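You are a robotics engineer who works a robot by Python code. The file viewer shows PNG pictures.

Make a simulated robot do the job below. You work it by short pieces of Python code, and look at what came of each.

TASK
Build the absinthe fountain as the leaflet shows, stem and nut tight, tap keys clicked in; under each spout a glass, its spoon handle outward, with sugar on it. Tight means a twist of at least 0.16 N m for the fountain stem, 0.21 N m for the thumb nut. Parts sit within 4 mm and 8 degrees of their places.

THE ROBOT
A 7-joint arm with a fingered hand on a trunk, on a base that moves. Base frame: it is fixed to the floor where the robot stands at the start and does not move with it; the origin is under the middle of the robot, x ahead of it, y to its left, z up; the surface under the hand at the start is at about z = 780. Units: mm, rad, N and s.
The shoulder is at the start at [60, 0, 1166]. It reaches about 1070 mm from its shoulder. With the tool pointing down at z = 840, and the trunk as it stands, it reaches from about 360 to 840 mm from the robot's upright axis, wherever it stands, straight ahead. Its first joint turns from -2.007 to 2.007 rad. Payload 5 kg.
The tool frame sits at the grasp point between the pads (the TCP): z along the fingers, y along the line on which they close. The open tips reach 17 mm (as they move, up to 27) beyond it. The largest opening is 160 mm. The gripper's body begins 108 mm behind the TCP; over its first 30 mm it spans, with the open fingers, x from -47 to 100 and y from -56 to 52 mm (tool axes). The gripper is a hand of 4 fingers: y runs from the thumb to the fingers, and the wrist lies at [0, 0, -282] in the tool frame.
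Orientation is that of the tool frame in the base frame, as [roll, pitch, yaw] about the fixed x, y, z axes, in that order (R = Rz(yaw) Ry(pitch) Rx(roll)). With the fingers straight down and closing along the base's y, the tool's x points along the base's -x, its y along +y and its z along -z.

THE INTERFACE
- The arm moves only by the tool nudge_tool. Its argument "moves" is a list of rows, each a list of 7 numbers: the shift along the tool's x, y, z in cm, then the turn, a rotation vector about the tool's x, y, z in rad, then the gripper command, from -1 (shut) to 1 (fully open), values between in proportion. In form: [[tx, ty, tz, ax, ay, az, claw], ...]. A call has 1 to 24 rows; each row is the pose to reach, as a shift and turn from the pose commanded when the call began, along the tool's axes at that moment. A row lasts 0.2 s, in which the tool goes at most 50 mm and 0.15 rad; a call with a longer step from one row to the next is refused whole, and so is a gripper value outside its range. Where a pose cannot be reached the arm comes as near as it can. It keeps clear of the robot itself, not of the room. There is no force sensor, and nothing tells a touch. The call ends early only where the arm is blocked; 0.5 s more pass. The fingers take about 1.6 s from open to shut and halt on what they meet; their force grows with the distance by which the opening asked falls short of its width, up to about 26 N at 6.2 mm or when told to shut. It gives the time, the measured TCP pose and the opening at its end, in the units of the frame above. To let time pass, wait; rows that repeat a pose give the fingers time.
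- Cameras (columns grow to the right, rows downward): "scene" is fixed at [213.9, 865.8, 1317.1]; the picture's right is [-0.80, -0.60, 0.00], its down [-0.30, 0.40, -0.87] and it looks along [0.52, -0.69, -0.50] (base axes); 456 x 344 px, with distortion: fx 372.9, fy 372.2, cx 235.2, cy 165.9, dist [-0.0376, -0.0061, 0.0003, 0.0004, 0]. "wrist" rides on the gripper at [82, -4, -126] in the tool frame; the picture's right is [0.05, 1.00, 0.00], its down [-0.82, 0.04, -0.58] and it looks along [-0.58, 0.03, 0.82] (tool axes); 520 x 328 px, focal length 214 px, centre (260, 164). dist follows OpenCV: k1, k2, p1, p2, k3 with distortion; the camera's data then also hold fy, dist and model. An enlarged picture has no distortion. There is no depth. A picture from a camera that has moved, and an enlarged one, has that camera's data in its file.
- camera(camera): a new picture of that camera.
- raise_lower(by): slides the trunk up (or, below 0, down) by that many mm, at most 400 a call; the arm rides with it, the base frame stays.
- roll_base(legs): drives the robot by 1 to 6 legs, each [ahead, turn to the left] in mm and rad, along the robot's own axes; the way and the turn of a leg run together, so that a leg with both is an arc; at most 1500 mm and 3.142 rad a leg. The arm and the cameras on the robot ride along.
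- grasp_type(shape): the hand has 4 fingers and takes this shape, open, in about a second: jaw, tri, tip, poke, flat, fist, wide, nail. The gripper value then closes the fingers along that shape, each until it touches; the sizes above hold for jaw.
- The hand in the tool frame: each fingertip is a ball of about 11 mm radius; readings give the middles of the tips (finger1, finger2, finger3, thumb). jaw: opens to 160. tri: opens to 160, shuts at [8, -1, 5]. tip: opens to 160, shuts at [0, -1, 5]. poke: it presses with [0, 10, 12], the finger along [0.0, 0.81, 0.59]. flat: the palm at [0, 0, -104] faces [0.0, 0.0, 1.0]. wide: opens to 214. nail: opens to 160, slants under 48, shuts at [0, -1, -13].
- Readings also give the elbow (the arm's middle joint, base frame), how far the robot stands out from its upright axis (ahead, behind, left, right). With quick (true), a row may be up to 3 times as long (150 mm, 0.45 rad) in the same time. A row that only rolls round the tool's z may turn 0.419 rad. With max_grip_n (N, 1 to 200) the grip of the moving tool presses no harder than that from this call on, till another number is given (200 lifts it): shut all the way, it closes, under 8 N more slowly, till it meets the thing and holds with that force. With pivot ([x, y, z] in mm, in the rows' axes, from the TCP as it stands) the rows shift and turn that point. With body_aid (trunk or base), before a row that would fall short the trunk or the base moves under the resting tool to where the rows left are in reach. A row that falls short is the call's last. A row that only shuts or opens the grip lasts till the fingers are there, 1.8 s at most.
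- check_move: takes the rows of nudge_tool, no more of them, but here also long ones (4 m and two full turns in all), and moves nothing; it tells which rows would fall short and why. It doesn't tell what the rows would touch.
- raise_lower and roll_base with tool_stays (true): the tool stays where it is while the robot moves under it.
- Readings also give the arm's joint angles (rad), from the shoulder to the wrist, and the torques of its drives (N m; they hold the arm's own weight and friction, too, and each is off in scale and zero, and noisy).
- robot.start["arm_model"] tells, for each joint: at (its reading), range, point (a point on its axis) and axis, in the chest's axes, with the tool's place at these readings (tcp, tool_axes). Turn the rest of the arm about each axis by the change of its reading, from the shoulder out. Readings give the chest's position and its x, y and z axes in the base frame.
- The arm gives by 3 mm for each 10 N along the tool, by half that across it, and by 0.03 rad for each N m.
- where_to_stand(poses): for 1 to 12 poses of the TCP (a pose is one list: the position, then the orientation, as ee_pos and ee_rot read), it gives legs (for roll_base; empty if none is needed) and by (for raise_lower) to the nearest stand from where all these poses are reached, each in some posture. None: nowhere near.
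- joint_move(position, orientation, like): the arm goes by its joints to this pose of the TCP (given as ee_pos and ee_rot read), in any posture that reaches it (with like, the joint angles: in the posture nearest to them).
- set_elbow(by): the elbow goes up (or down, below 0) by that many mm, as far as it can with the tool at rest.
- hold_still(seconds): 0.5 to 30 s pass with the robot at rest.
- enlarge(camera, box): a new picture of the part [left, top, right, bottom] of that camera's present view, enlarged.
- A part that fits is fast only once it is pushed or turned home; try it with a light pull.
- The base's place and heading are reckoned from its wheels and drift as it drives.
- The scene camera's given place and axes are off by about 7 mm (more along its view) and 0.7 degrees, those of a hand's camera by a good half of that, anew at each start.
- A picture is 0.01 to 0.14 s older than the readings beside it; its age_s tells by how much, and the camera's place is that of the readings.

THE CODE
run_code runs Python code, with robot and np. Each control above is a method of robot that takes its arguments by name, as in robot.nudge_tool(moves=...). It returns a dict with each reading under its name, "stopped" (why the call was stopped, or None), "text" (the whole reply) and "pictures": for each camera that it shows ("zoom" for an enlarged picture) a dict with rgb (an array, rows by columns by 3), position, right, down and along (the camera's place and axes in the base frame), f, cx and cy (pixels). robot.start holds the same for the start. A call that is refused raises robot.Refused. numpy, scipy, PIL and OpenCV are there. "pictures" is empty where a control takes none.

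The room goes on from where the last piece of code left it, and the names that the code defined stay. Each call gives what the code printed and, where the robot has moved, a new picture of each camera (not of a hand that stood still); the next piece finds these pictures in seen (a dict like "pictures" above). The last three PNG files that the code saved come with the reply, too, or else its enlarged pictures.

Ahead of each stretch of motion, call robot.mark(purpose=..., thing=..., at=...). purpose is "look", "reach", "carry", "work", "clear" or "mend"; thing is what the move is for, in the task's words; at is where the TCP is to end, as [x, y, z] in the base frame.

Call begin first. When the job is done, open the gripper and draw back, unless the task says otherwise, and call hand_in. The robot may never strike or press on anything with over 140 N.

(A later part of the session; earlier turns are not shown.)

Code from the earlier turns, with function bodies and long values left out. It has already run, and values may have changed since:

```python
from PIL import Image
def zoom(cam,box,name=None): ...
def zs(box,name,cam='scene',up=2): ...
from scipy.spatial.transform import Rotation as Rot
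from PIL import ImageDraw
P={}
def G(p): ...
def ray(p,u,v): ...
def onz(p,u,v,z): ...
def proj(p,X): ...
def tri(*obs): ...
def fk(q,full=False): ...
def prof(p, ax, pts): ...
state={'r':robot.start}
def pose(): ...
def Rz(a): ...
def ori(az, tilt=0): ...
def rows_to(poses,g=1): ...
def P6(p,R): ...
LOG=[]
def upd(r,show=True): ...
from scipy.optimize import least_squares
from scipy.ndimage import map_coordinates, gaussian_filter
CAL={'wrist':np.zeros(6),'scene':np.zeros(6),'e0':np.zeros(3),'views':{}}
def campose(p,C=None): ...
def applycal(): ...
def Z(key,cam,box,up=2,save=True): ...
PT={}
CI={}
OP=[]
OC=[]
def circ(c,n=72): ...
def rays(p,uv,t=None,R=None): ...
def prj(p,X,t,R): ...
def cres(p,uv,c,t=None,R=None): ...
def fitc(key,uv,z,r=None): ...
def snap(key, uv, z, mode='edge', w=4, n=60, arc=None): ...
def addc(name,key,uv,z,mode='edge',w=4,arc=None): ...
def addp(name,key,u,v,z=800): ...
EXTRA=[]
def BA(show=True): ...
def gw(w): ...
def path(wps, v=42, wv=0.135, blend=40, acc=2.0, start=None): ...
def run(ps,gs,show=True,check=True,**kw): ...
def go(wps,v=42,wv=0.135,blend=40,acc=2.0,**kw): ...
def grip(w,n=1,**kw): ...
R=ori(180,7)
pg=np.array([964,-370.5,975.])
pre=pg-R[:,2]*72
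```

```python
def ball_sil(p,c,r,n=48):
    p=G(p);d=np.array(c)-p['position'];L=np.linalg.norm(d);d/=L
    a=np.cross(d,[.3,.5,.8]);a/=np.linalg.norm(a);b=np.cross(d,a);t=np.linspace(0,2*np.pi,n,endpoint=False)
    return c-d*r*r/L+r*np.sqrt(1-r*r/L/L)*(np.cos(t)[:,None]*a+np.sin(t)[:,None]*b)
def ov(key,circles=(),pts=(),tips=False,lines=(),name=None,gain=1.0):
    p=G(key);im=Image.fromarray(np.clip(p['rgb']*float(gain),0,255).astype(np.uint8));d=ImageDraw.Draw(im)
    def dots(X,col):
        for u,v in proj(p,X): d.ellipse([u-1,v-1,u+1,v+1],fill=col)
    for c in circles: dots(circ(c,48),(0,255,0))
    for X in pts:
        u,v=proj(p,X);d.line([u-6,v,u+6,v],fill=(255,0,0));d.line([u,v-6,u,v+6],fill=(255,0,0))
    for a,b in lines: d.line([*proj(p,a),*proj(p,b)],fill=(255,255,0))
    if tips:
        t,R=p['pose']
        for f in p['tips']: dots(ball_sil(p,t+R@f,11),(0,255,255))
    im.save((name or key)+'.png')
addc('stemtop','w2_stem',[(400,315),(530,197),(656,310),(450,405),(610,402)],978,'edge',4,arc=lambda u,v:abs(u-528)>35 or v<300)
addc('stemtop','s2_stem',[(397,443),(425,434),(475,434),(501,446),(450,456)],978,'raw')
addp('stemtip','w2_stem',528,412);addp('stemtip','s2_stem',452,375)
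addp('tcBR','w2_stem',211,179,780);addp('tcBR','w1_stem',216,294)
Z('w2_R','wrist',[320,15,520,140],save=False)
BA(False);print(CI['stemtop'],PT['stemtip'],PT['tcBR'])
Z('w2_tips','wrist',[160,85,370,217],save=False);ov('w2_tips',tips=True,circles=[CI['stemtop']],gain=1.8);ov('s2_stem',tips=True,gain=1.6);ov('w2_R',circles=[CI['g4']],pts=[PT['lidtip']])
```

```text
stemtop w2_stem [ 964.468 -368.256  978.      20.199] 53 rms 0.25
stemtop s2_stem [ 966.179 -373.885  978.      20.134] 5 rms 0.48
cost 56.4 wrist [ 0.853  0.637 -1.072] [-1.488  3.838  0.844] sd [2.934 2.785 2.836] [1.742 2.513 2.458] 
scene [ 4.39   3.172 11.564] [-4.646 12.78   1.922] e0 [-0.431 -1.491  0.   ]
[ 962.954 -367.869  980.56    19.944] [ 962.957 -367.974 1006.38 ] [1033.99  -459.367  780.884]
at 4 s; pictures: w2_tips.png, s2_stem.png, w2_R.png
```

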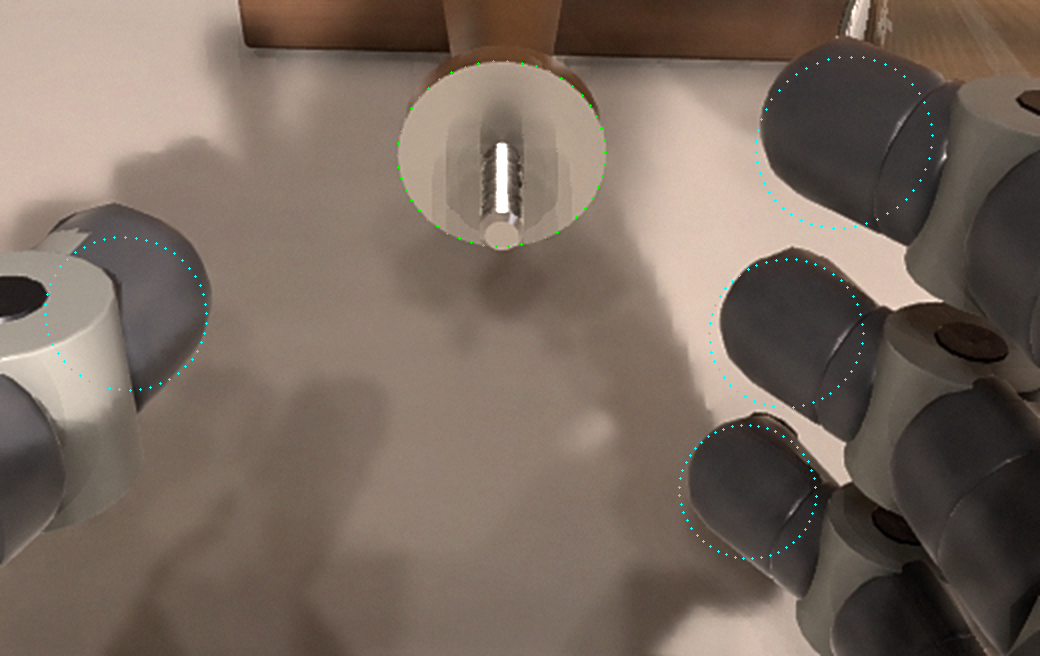

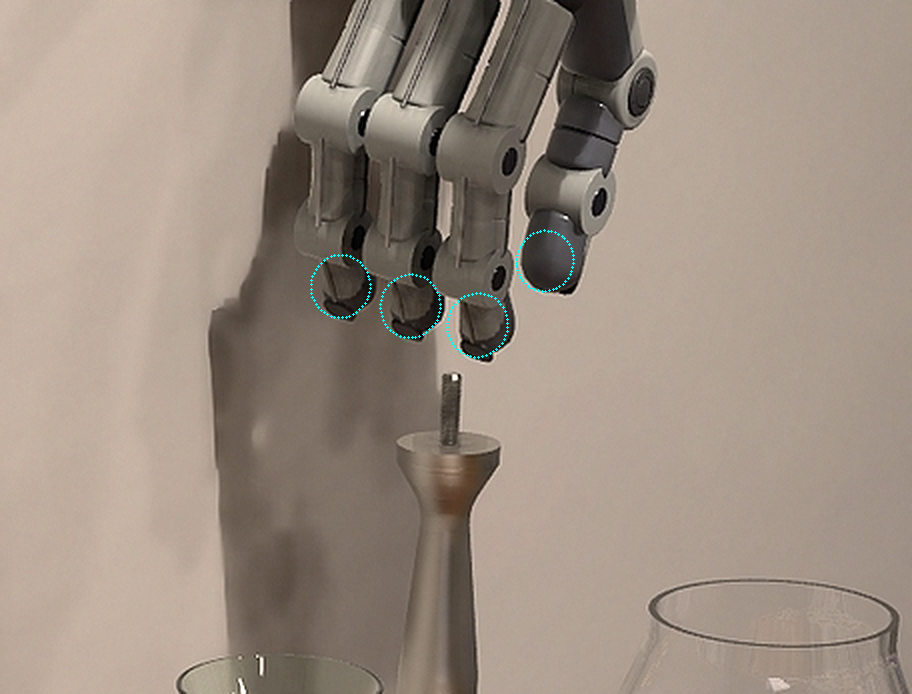

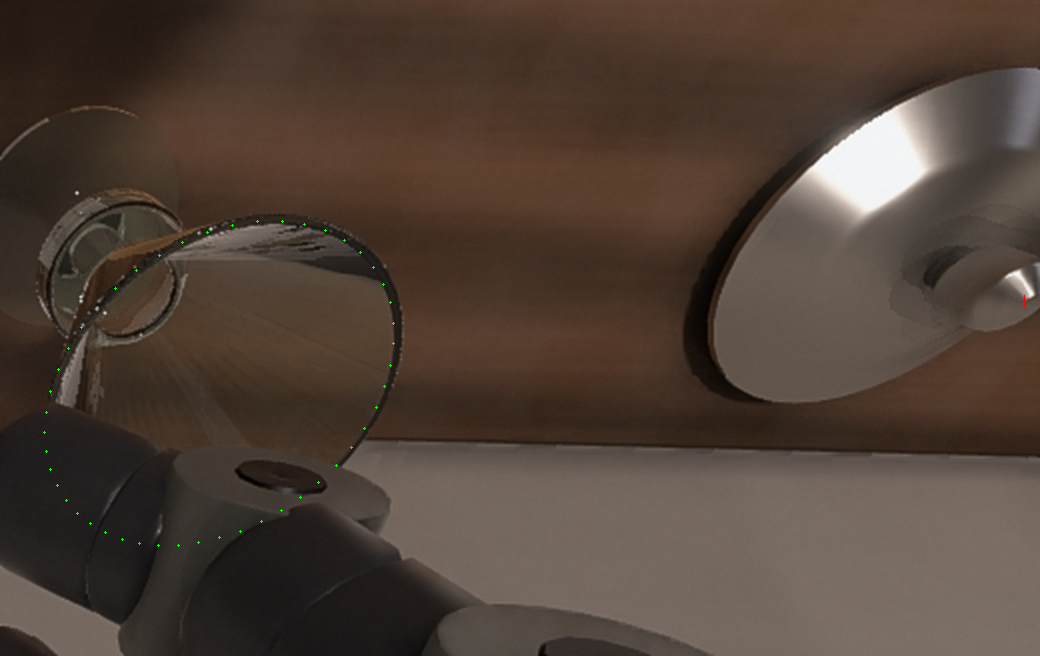

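```python
p=P['w2_tips'];t,Rr=p['pose'];TIPW=np.array([t+Rr@f for f in p['tips']]);TIPUV=proj(p,TIPW)+np.array([(3,-14),(7,-11),(7,-8),(4,-14)])
def ex_tips(C,pt,ci):
    p=P['w2_tips'];return ((prj(p,TIPW,*campose(p,C))-TIPUV)/10).ravel()
EXTRA[:]=[ex_tips]
addp('lidtip','w2_R',1030,293)
BA(False);print(CI['stemtop'],PT['stemtip'],PT['stud'],PT['cBR'])
c=CI['stemtop'];R=ori(180,7)
ballc=np.array([c[0],c[1],c[2]-5.0]);pg=ballc-R@np.array([0,-1,5.2])
print(pg)
robot.mark(purpose='reach',thing='fountain stem',at=pg.tolist())
go([(pg-R[:,2]*30,R,62),(pg,R,56)],v=22)
Z('w3','wrist',[175,85,345,192]);Z('s3','scene',[228,15,304,75])
```

```text
cost 59.6 wrist [ 0.334  2.089 -0.715] [-1.779  3.246  1.741] sd [0.92  0.863 1.829] [1.699 2.385 2.314] 
scene [ 3.493  1.943 14.553] [-4.055 13.232  1.59 ] e0 [-0.213 -1.77   0.001]
[ 964.299 -368.445  981.564   19.919] [ 964.297 -368.556 1007.306] [699.182  -1.496 840.828] [ 827.195 -122.494  802.928]
[ 963.665 -367.445  981.725]
t 5.5 stop None pos [ 962.3 -366.9  982.7] rot [-3.141, 0.119, 3.141] w 55.5 
 q [0.518, 0.998, -0.007, 0.876, -0.318, 1.375, -2.506] tq [0.28, -32.15, 0.01, -12.62, 0.21, -0.17, 0.19] 
 tips [[30.3, 38.8, 5.9], [-0.2, 38.1, 6.2], [-29.9, 37.1, 6.1], [0.0, -40.0, 4.2]] elbow [591.8, -174.2, 1341.8] chest [232.7, -0.6, 1166.2] base [233.6, 1.4, 0.004] out [773.0, 302.0, 345.0, 454.0]
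at 5 s; pictures: scene, wrist, w3.png, s3.png
```

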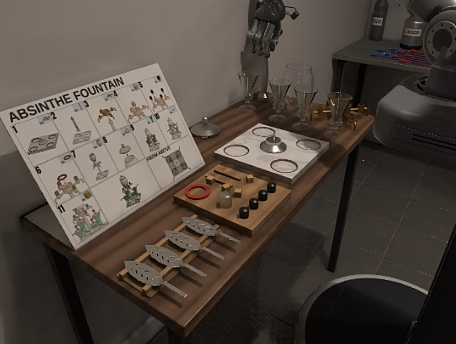

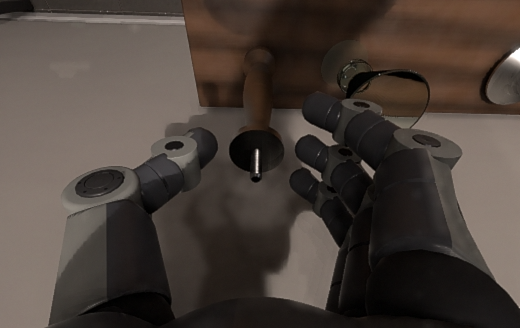

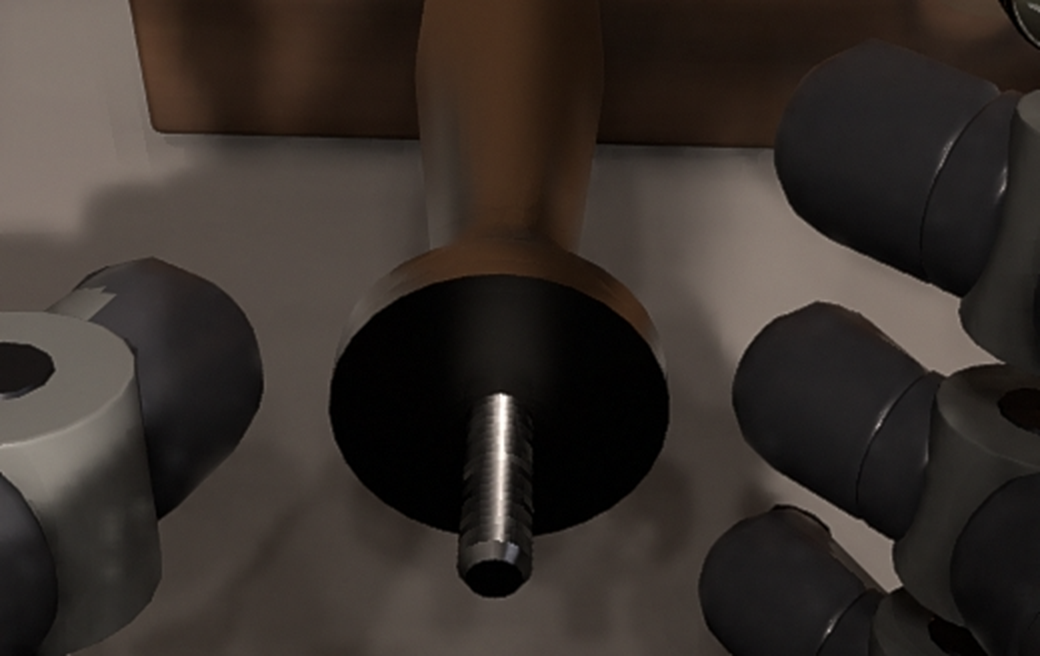

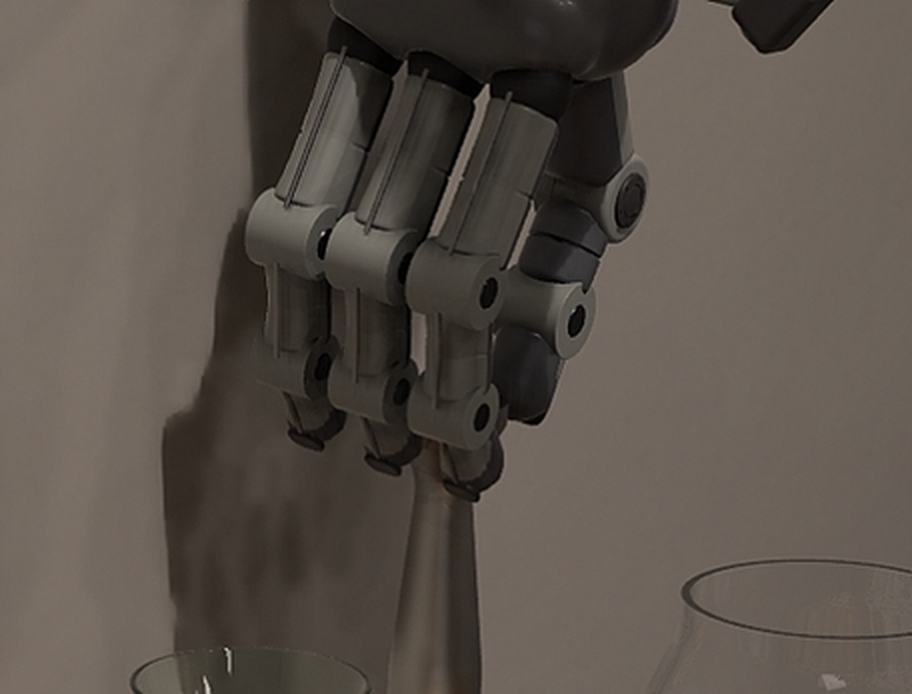

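```python
addc('stemtop','w3',[(330,402),(500,274),(669,402),(400,515),(590,520)],981.5,'edge',4,arc=lambda u,v:abs(u-497)>50 or v<400)
addp('stemtip','w3',495,577);addp('tcBR','w3',158,131)
BA(False);print(CI['stemtop'],PT['stemtip'],PT['tcBR'],PT['cBR'])
def tf(X):
    p,R=pose();return R.T@(np.array(X[:3])-p)
print(tf(CI['stemtop']),tf(CI['stemtop'][:3]-[0,0,5]))
```

```text
stemtop w3 [ 964.29  -369.037  981.5     19.876] 53 rms 0.37
cost 62.6 wrist [ 0.685  2.105 -0.695] [-1.68   2.812  1.485] sd [0.859 0.812 1.819] [1.545 2.197 2.256] 
scene [ 3.368  2.314 14.387] [-3.923 13.306  1.427] e0 [-0.266 -1.647  0.001]
[ 964.381 -368.496  981.44    19.911] [ 964.399 -368.539 1007.259] [1035.073 -459.515  781.619] [ 827.12  -122.321  802.82 ]
[-1.917 -1.594  1.5  ] [-1.324 -1.591  6.464]
at 5 s; pictures: none, as the robot has not moved
```

```python
r=upd(robot.nudge_tool(moves=[[-.13,-.05,.12,0,0,0,gw(50)],[-.13,-.05,.12,0,0,0,-1]],max_grip_n=22));state['g']=-1
Z('w4','wrist',[175,85,345,192]);
```

```text
t 7.1 stop None pos [ 963.4 -366.8  983.1] rot [-3.141, 0.119, 3.141] w 31.4 
 q [0.518, 1.004, -0.007, 0.867, -0.319, 1.377, -2.508] tq [0.21, -31.76, -0.69, -12.51, 0.13, -0.18, 0.2] 
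 tips [[29.5, 19.5, 5.8], [0.6, 30.3, 7.4], [-29.8, 18.5, 6.6], [-0.4, -32.3, 4.4]] elbow [594.8, -171.3, 1340.0] chest [232.7, -0.6, 1166.2] base [233.6, 1.4, 0.004] out [775.0, 302.0, 345.0, 449.0]
at 7 s; pictures: scene, wrist, w4.png
```

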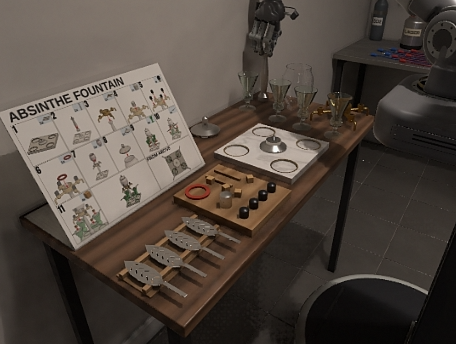

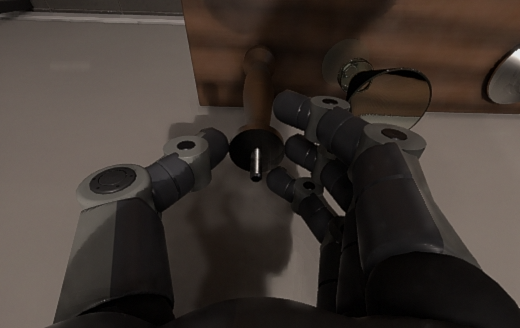

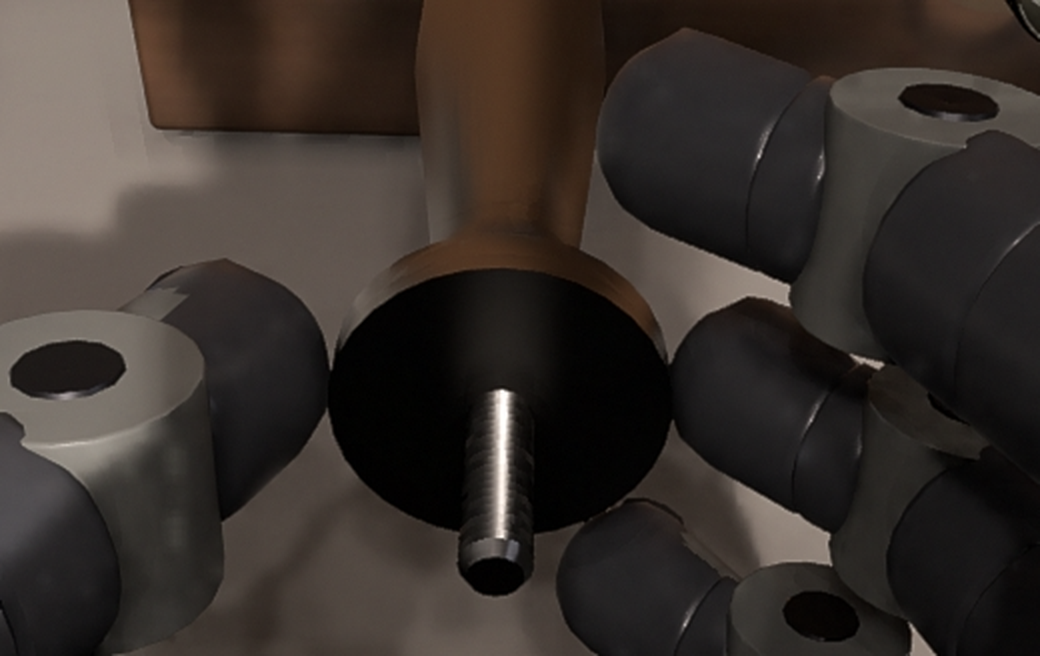

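```python
robot.mark(purpose='carry',thing='fountain stem',at=[963,-367,1143])
r=upd(robot.raise_lower(by=160))
Z('w5','wrist',[175,35,345,192]);Z('s5','scene',[228,0,304,110])
```

```text
t 9.4 stop None pos [ 963.6 -367.4 1141.9] rot [-3.141, 0.119, 3.141] w 0.1 
 q [0.511, 1.005, -0.024, 0.864, -0.305, 1.382, -2.515] tq [0.0, -32.29, -1.17, -12.45, 0.14, -0.14, 0.09] 
 tips [[30.0, 5.5, 5.4], [0.0, 9.6, 6.9], [-29.7, 5.4, 6.3], [0.5, -11.1, 3.9]] elbow [597.1, -170.9, 1499.6] chest [232.9, -1.0, 1324.9] base [233.6, 1.4, 0.004] out [775.0, 302.0, 345.0, 436.0]
at 9 s; pictures: scene, wrist, w5.png, s5.png
```

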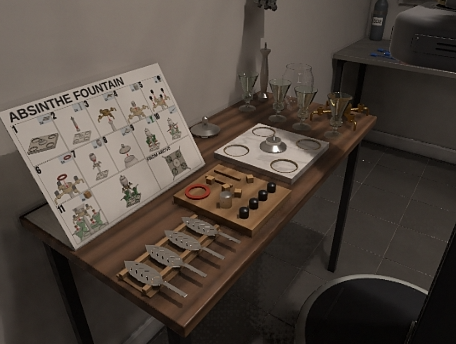

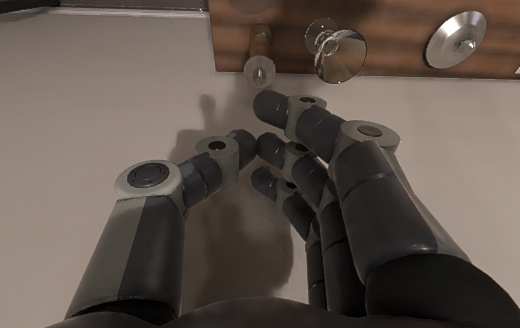

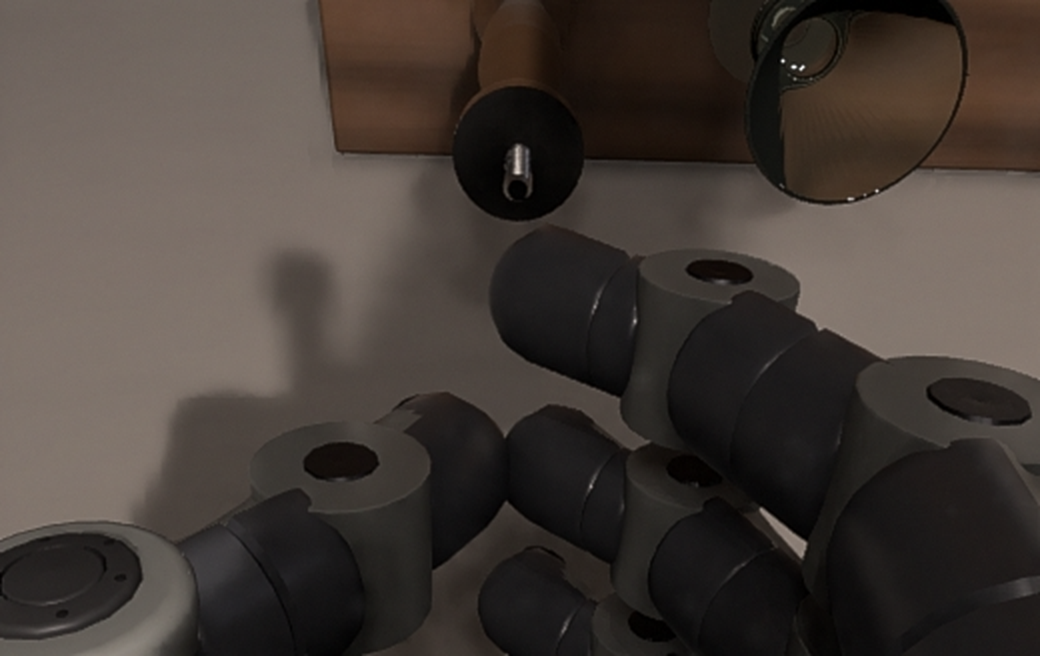

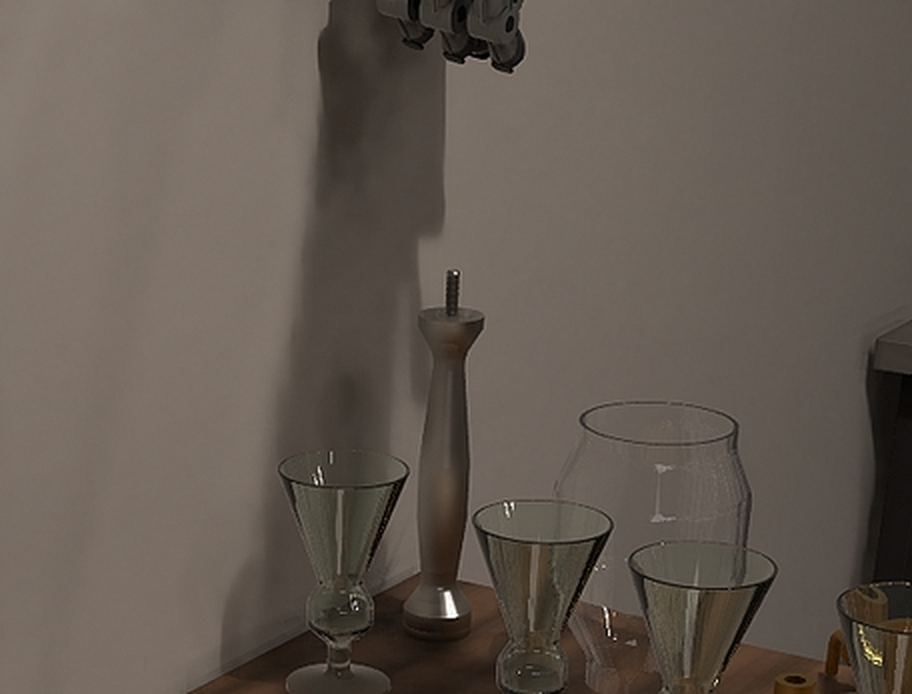

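```python
c=fitc('w5',snap('w5',[(454,150),(520,86),(583,150),(520,221)],981.5)[0],981.5);print('stem now',c,CI['stemtop'])
robot.mark(purpose='mend',thing='fountain stem',at=[963,-367,1030])
r=upd(robot.grasp_type(shape='tip'));state['g']=1.0
Z('s6','scene',[228,0,304,60])
```

```text
stem now [ 964.741 -367.437  981.5     19.865] [ 964.381 -368.496  981.44    19.911]
t 10.3 stop None pos [ 963.6 -367.4 1142.3] rot [-3.141, 0.119, 3.141] w 159.5 
 q [0.511, 1.005, -0.023, 0.864, -0.305, 1.384, -2.517] tq [-0.05, -32.92, -0.72, -12.92, 0.22, -0.04, 0.19] 
 tips [[30.0, 120.9, -11.2], [-0.4, 83.4, 9.5], [-30.2, 121.6, -11.3], [-0.1, -85.3, 8.6]] elbow [595.9, -171.3, 1500.0] chest [232.9, -1.0, 1325.0] base [233.6, 1.4, 0.004] out [773.0, 302.0, 345.0, 468.0]
at 10 s; pictures: scene, wrist, s6.png
```

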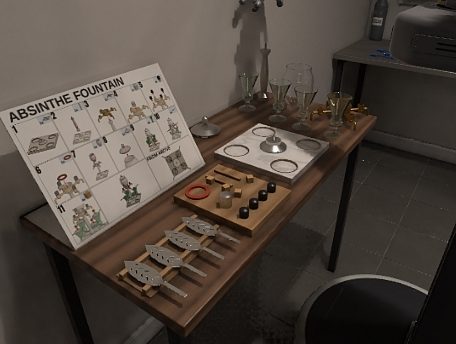

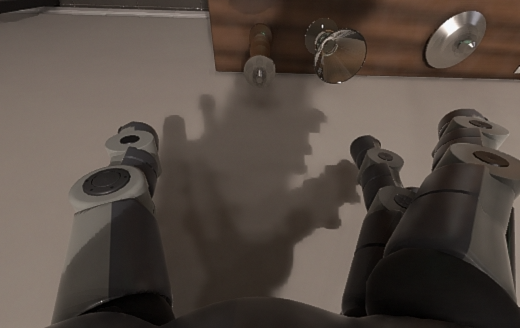

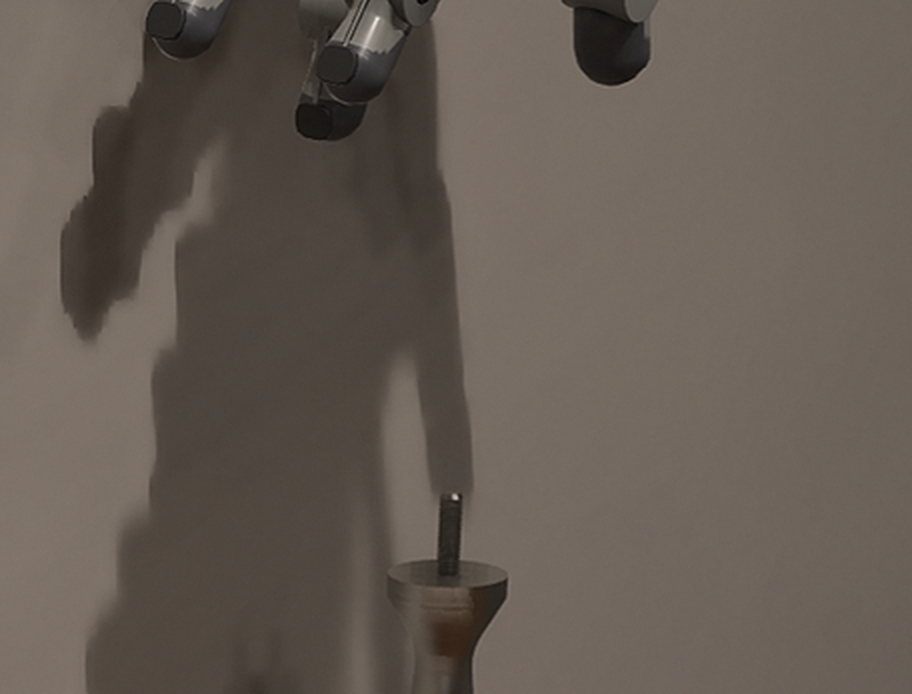

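```python
c=np.array([964.5,-368.2]);print(prof('s6',c,[(388,575),(507,580),(388,590),(507,595),(415,652),(470,655),(412,690),(473,690)]))
R=ori(180,7);pg=np.array([*c,956.5])-R@np.array([0,-1,5.5]);print(pg)
robot.mark(purpose='mend',thing='fountain stem',at=pg.tolist())
go([(pg-R[:,2]*60+[7,0,0],R,72),(pg,R,66)],v=32)
Z('w7','wrist',[175,85,345,212]);Z('s7','scene',[228,15,304,75])
```

```text
[(19.4, 980.8), (-20.0, 980.1), (19.2, 975.9), (-20.3, 975.2), (9.4, 955.7), (-9.0, 955.2), (9.8, 943.1), (-10.6, 943.6)]
[ 963.83  -367.2    961.959]
t 12.6 stop None pos [ 965.9 -367.9  960.1] rot [-3.141, 0.13, 3.139] w 69.0 
 q [0.531, 1.243, 0.023, 0.883, -0.229, 1.059, -2.414] tq [-0.45, -33.14, 0.09, -11.87, 0.14, -0.17, 0.22] 
 tips [[29.7, 121.5, -11.3], [0.5, 41.9, 5.9], [-30.3, 122.3, -11.9], [0.0, -49.2, 4.7]] elbow [619.6, -194.8, 1412.3] chest [232.9, -1.1, 1325.0] base [233.6, 1.4, 0.004] out [774.0, 302.0, 345.0, 458.0]
at 13 s; pictures: scene, wrist, w7.png, s7.png
```

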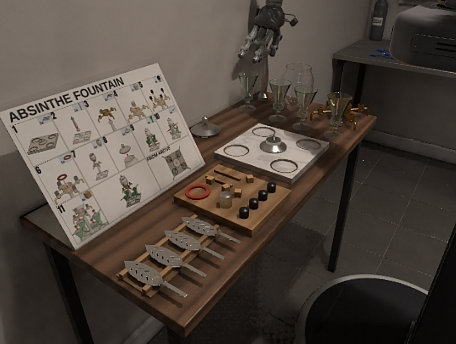

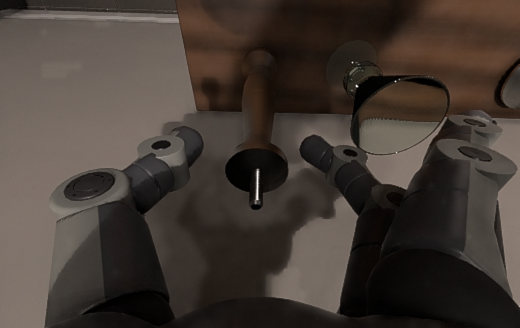

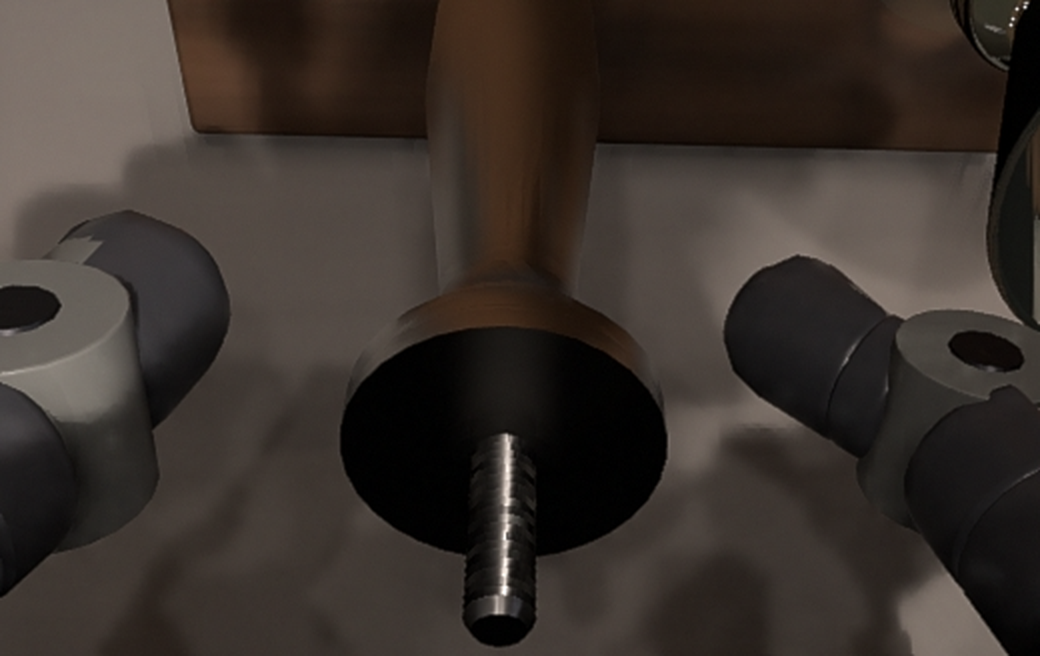

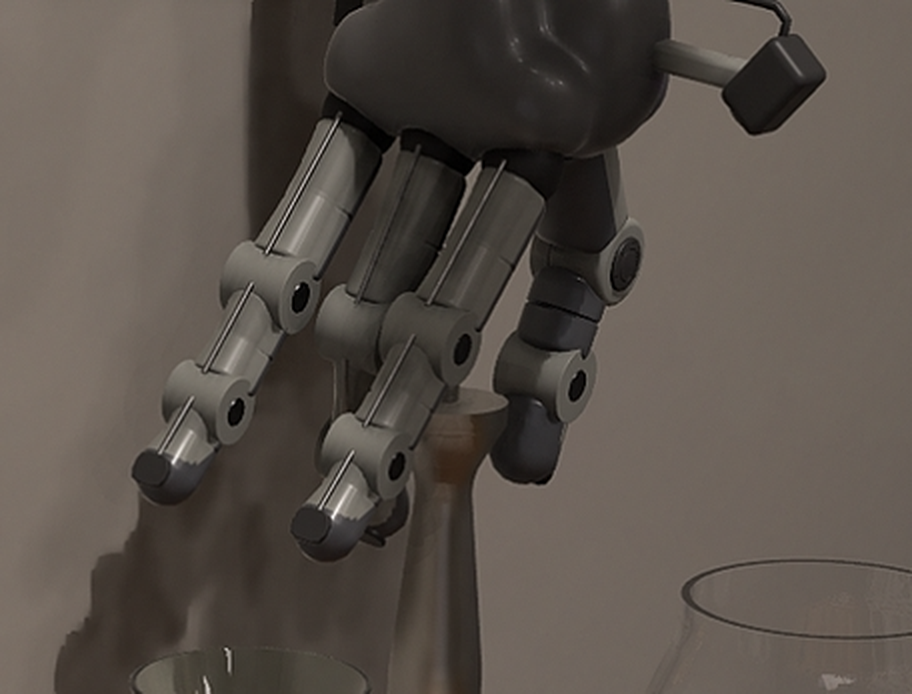

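```python
addc('stemtop2','w7',[(341,440),(505,326),(667,440),(400,530),(600,535)],981.4,'edge',4,arc=lambda u,v:abs(u-503)>50 or v<400)
CMD={'p':np.array([965.4,-366.9,961.8]),'R':ori(180,np.degrees(.128))}
def rows_to(poses,g=1):
    p0,R0=CMD['p'],CMD['R']; rows=[]
    for i,(p,R) in enumerate(poses):
        gi=g[i] if hasattr(g,'__len__') else g
        rows.append([*(R0.T@(np.array(p)-p0)/10),*Rot.from_matrix(R0.T@R).as_rotvec(),gi])
    return np.array(rows).tolist()
def blendcmd(k):
    p,R=pose();CMD['p']=CMD['p']+k*(p-CMD['p']);CMD['R']=CMD['R']@Rot.from_rotvec(k*Rot.from_matrix(CMD['R'].T@R).as_rotvec()).as_matrix()
def err():
    p,R=pose();return (p-CMD['p']).round(1),(Rot.from_matrix(R@CMD['R'].T).as_rotvec()*1e3).round(0)
def run(ps,gs,show=True,check=True,k_=0.0,**kw):
    k=int(np.ceil(len(ps)/24));m=int(np.ceil(len(ps)/k))
    for i in range(0,len(ps),m):
        rows=rows_to(ps[i:i+m],gs[i:i+m])
        if check:
            c=robot.check_move(moves=rows)['text']
            if not c.startswith('every row'): raise RuntimeError(c)
        r=upd(robot.nudge_tool(moves=rows,**kw),show and i+m>=len(ps)); state['g']=gs[i:i+m][-1]
        CMD['p'],CMD['R']=np.array(ps[i:i+m][-1][0],float),ps[i:i+m][-1][1]
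        if r['stopped']: print('STOPPED',r['stopped'],r['text']); blendcmd(1); raise RuntimeError('stopped')
    if show: print(' err',*err())
    if k_: blendcmd(k_)
    return r
def go(wps,v=42,wv=0.135,blend=40,acc=2.0,**kw):
    ps,gs=path(wps,v,wv,blend,acc,start=(CMD['p'],CMD['R'])); return run(ps,gs,**kw)
def shift_close(d,w0,force=200,w1=0):
    p=CMD['p']+np.array(d,float);return run([(p,CMD['R'])]*2,[gw(w0),gw(w1)],max_grip_n=force)
c=CI['stemtop2'];print(tf([c[0],c[1],956]))
R=pose()[1];d=R@(tf([c[0],c[1],956])-[0,-1,5.5]);print(d)
shift_close(d*[1,1,.5],40)
Z('w8','wrist',[175,85,345,212]);Z('s8','scene',[228,15,304,75])
```

```text
stemtop2 w7 [ 965.153 -367.976  981.4     19.809] 52 rms 0.31
[ 1.272 -0.075  3.969]
[-1.458  0.929  1.353]
t 15.7 stop None pos [ 963.7 -365.9  961.7] rot [3.141, 0.13, 3.141] w 22.1 
 q [0.531, 1.229, 0.023, 0.902, -0.227, 1.051, -2.41] tq [-0.47, -36.08, 0.33, -13.12, 0.26, -0.37, 0.15] 
 tips [[29.3, 98.2, 2.9], [0.3, 18.0, 6.4], [-30.4, 97.9, 3.4], [0.2, -22.9, 2.8]] elbow [616.4, -190.0, 1420.0] chest [233.3, -1.2, 1325.0] base [233.6, 1.4, 0.004] out [774.0, 302.0, 345.0, 444.0]
 err [-0.2  0.1 -0.8] [ 1. -2. -1.]
at 16 s; pictures: scene, wrist, w8.png, s8.png
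```

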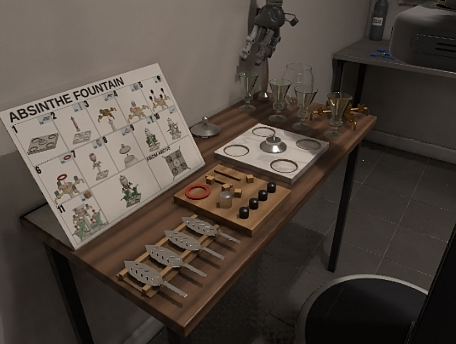

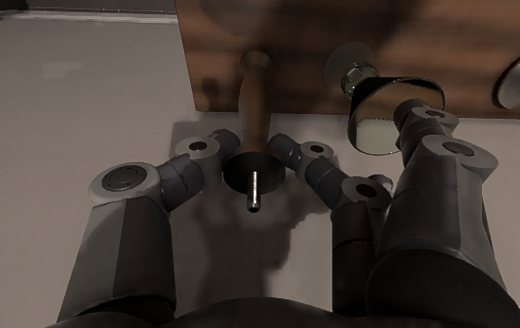

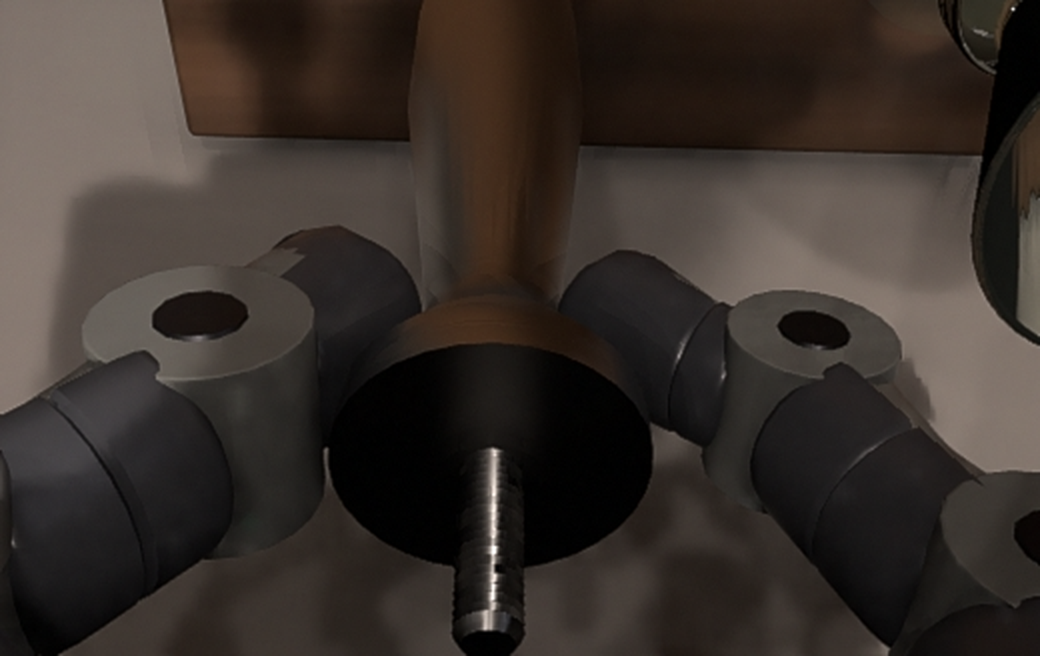

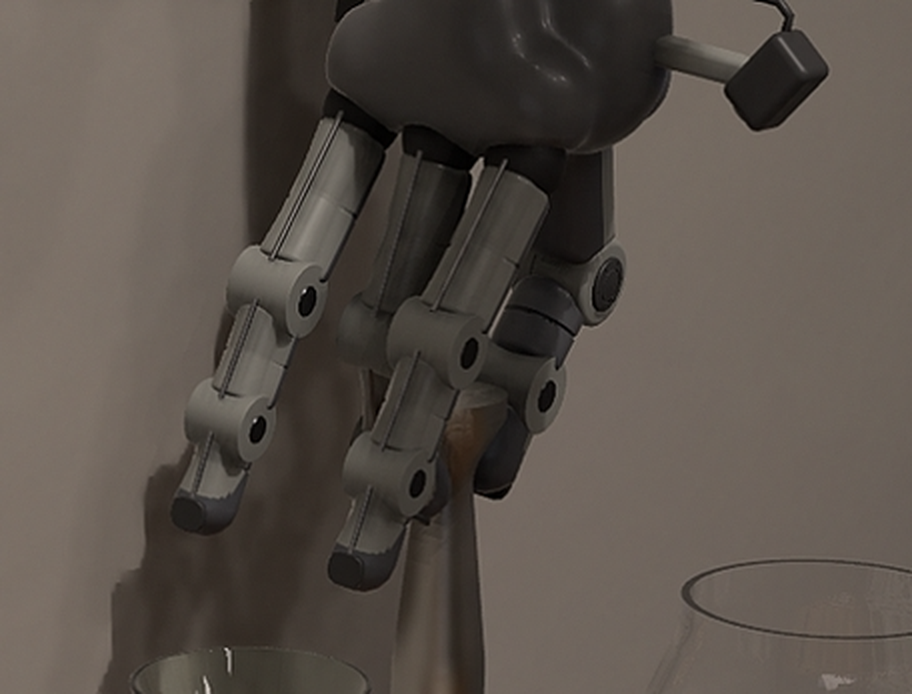

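```python
R=CMD['R'];p0=CMD['p'].copy()
robot.mark(purpose='carry',thing='fountain stem',at=[698,-1,1035])
go([(p0+[0,0,175],R),([760,-80,1137],R),([698,0,1100],R),([698,0,1038],R)],v=38,blend=45,acc=3)
Z('w9','wrist',[175,35,345,212]);Z('s9','scene',[235,20,315,160]);Z('s9b','scene',[250,112,300,156])
```

```text
t 21.0 stop None pos [ 697.    -0.7 1037.9] rot [-3.141, 0.13, 3.139] w 21.4 
 q [0.049, 0.396, 0.052, 2.367, -0.152, 0.291, -1.571] tq [-0.83, -18.36, 0.4, -7.76, 0.01, -0.24, 0.12] 
 tips [[29.3, 94.7, 4.3], [-0.5, 16.6, 6.2], [-30.1, 95.5, 3.9], [0.2, -22.9, 2.8]] elbow [476.8, -9.3, 1665.7] chest [233.6, -0.5, 1326.9] base [233.6, 1.4, 0.004] out [507.0, 302.0, 345.0, 345.0]
 err [-1.  -0.7 -0.1] [-1. -2. -3.]
at 21 s; pictures: scene, wrist, w9.png, s9.png, s9b.png
```

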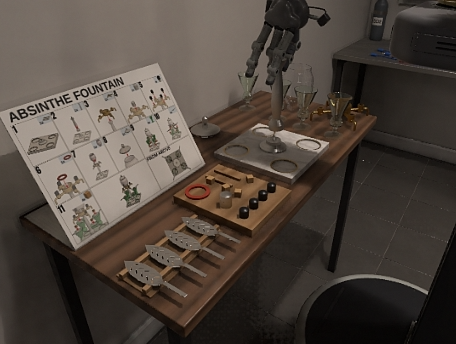

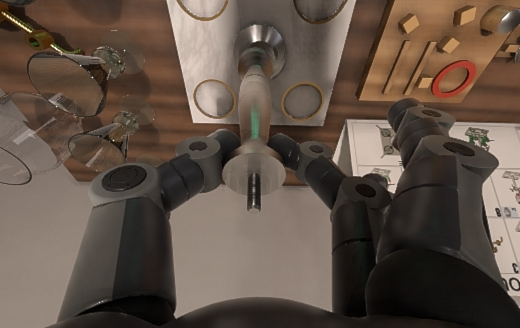

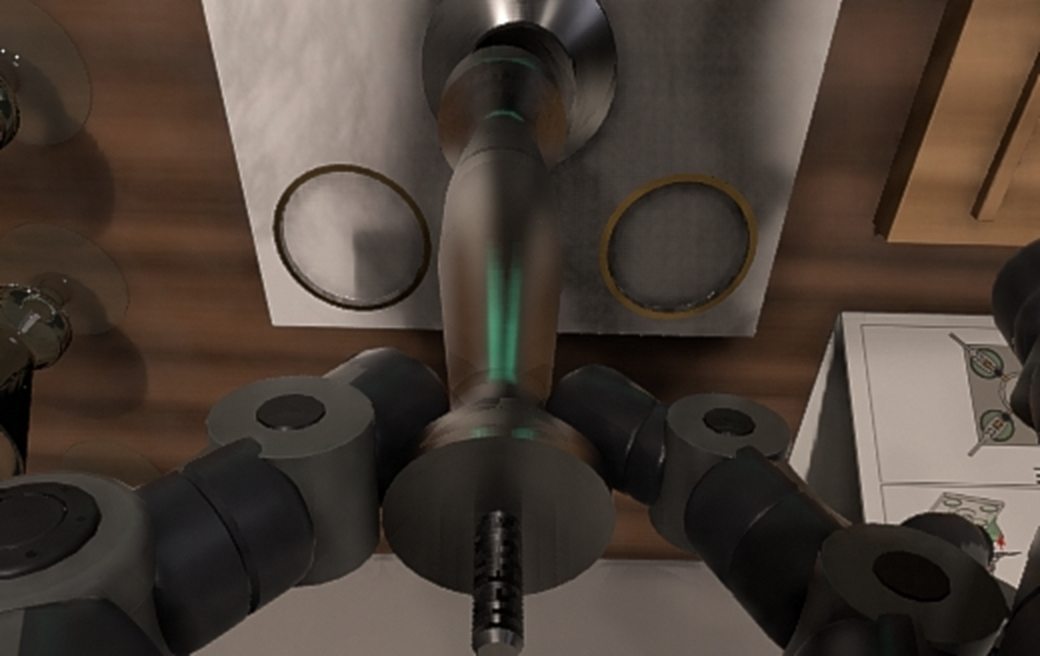

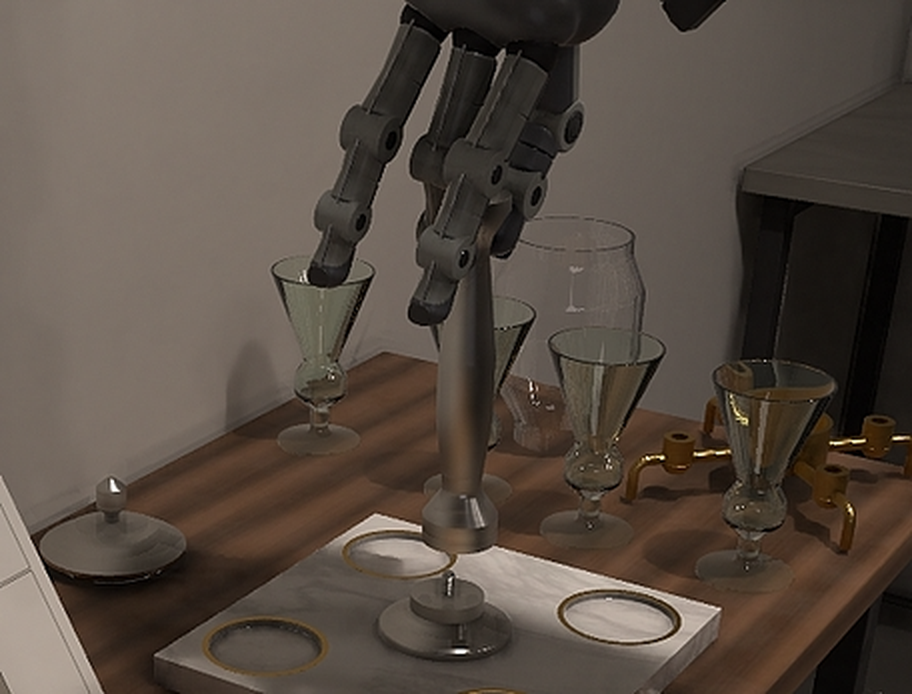

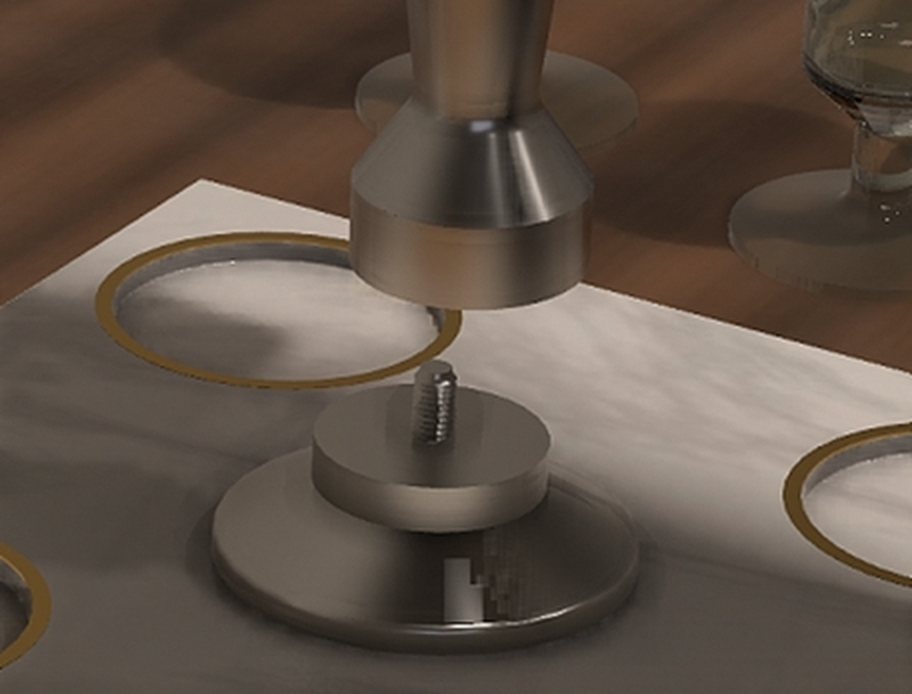

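```python
Z('w9b','wrist',[215,10,305,100]);Z('w9t','wrist',[350,0,520,107]);Z('w9p','wrist',[150,0,370,138])
```

```text
at 21 s; pictures: w9b.png, w9t.png, w9p.png
```

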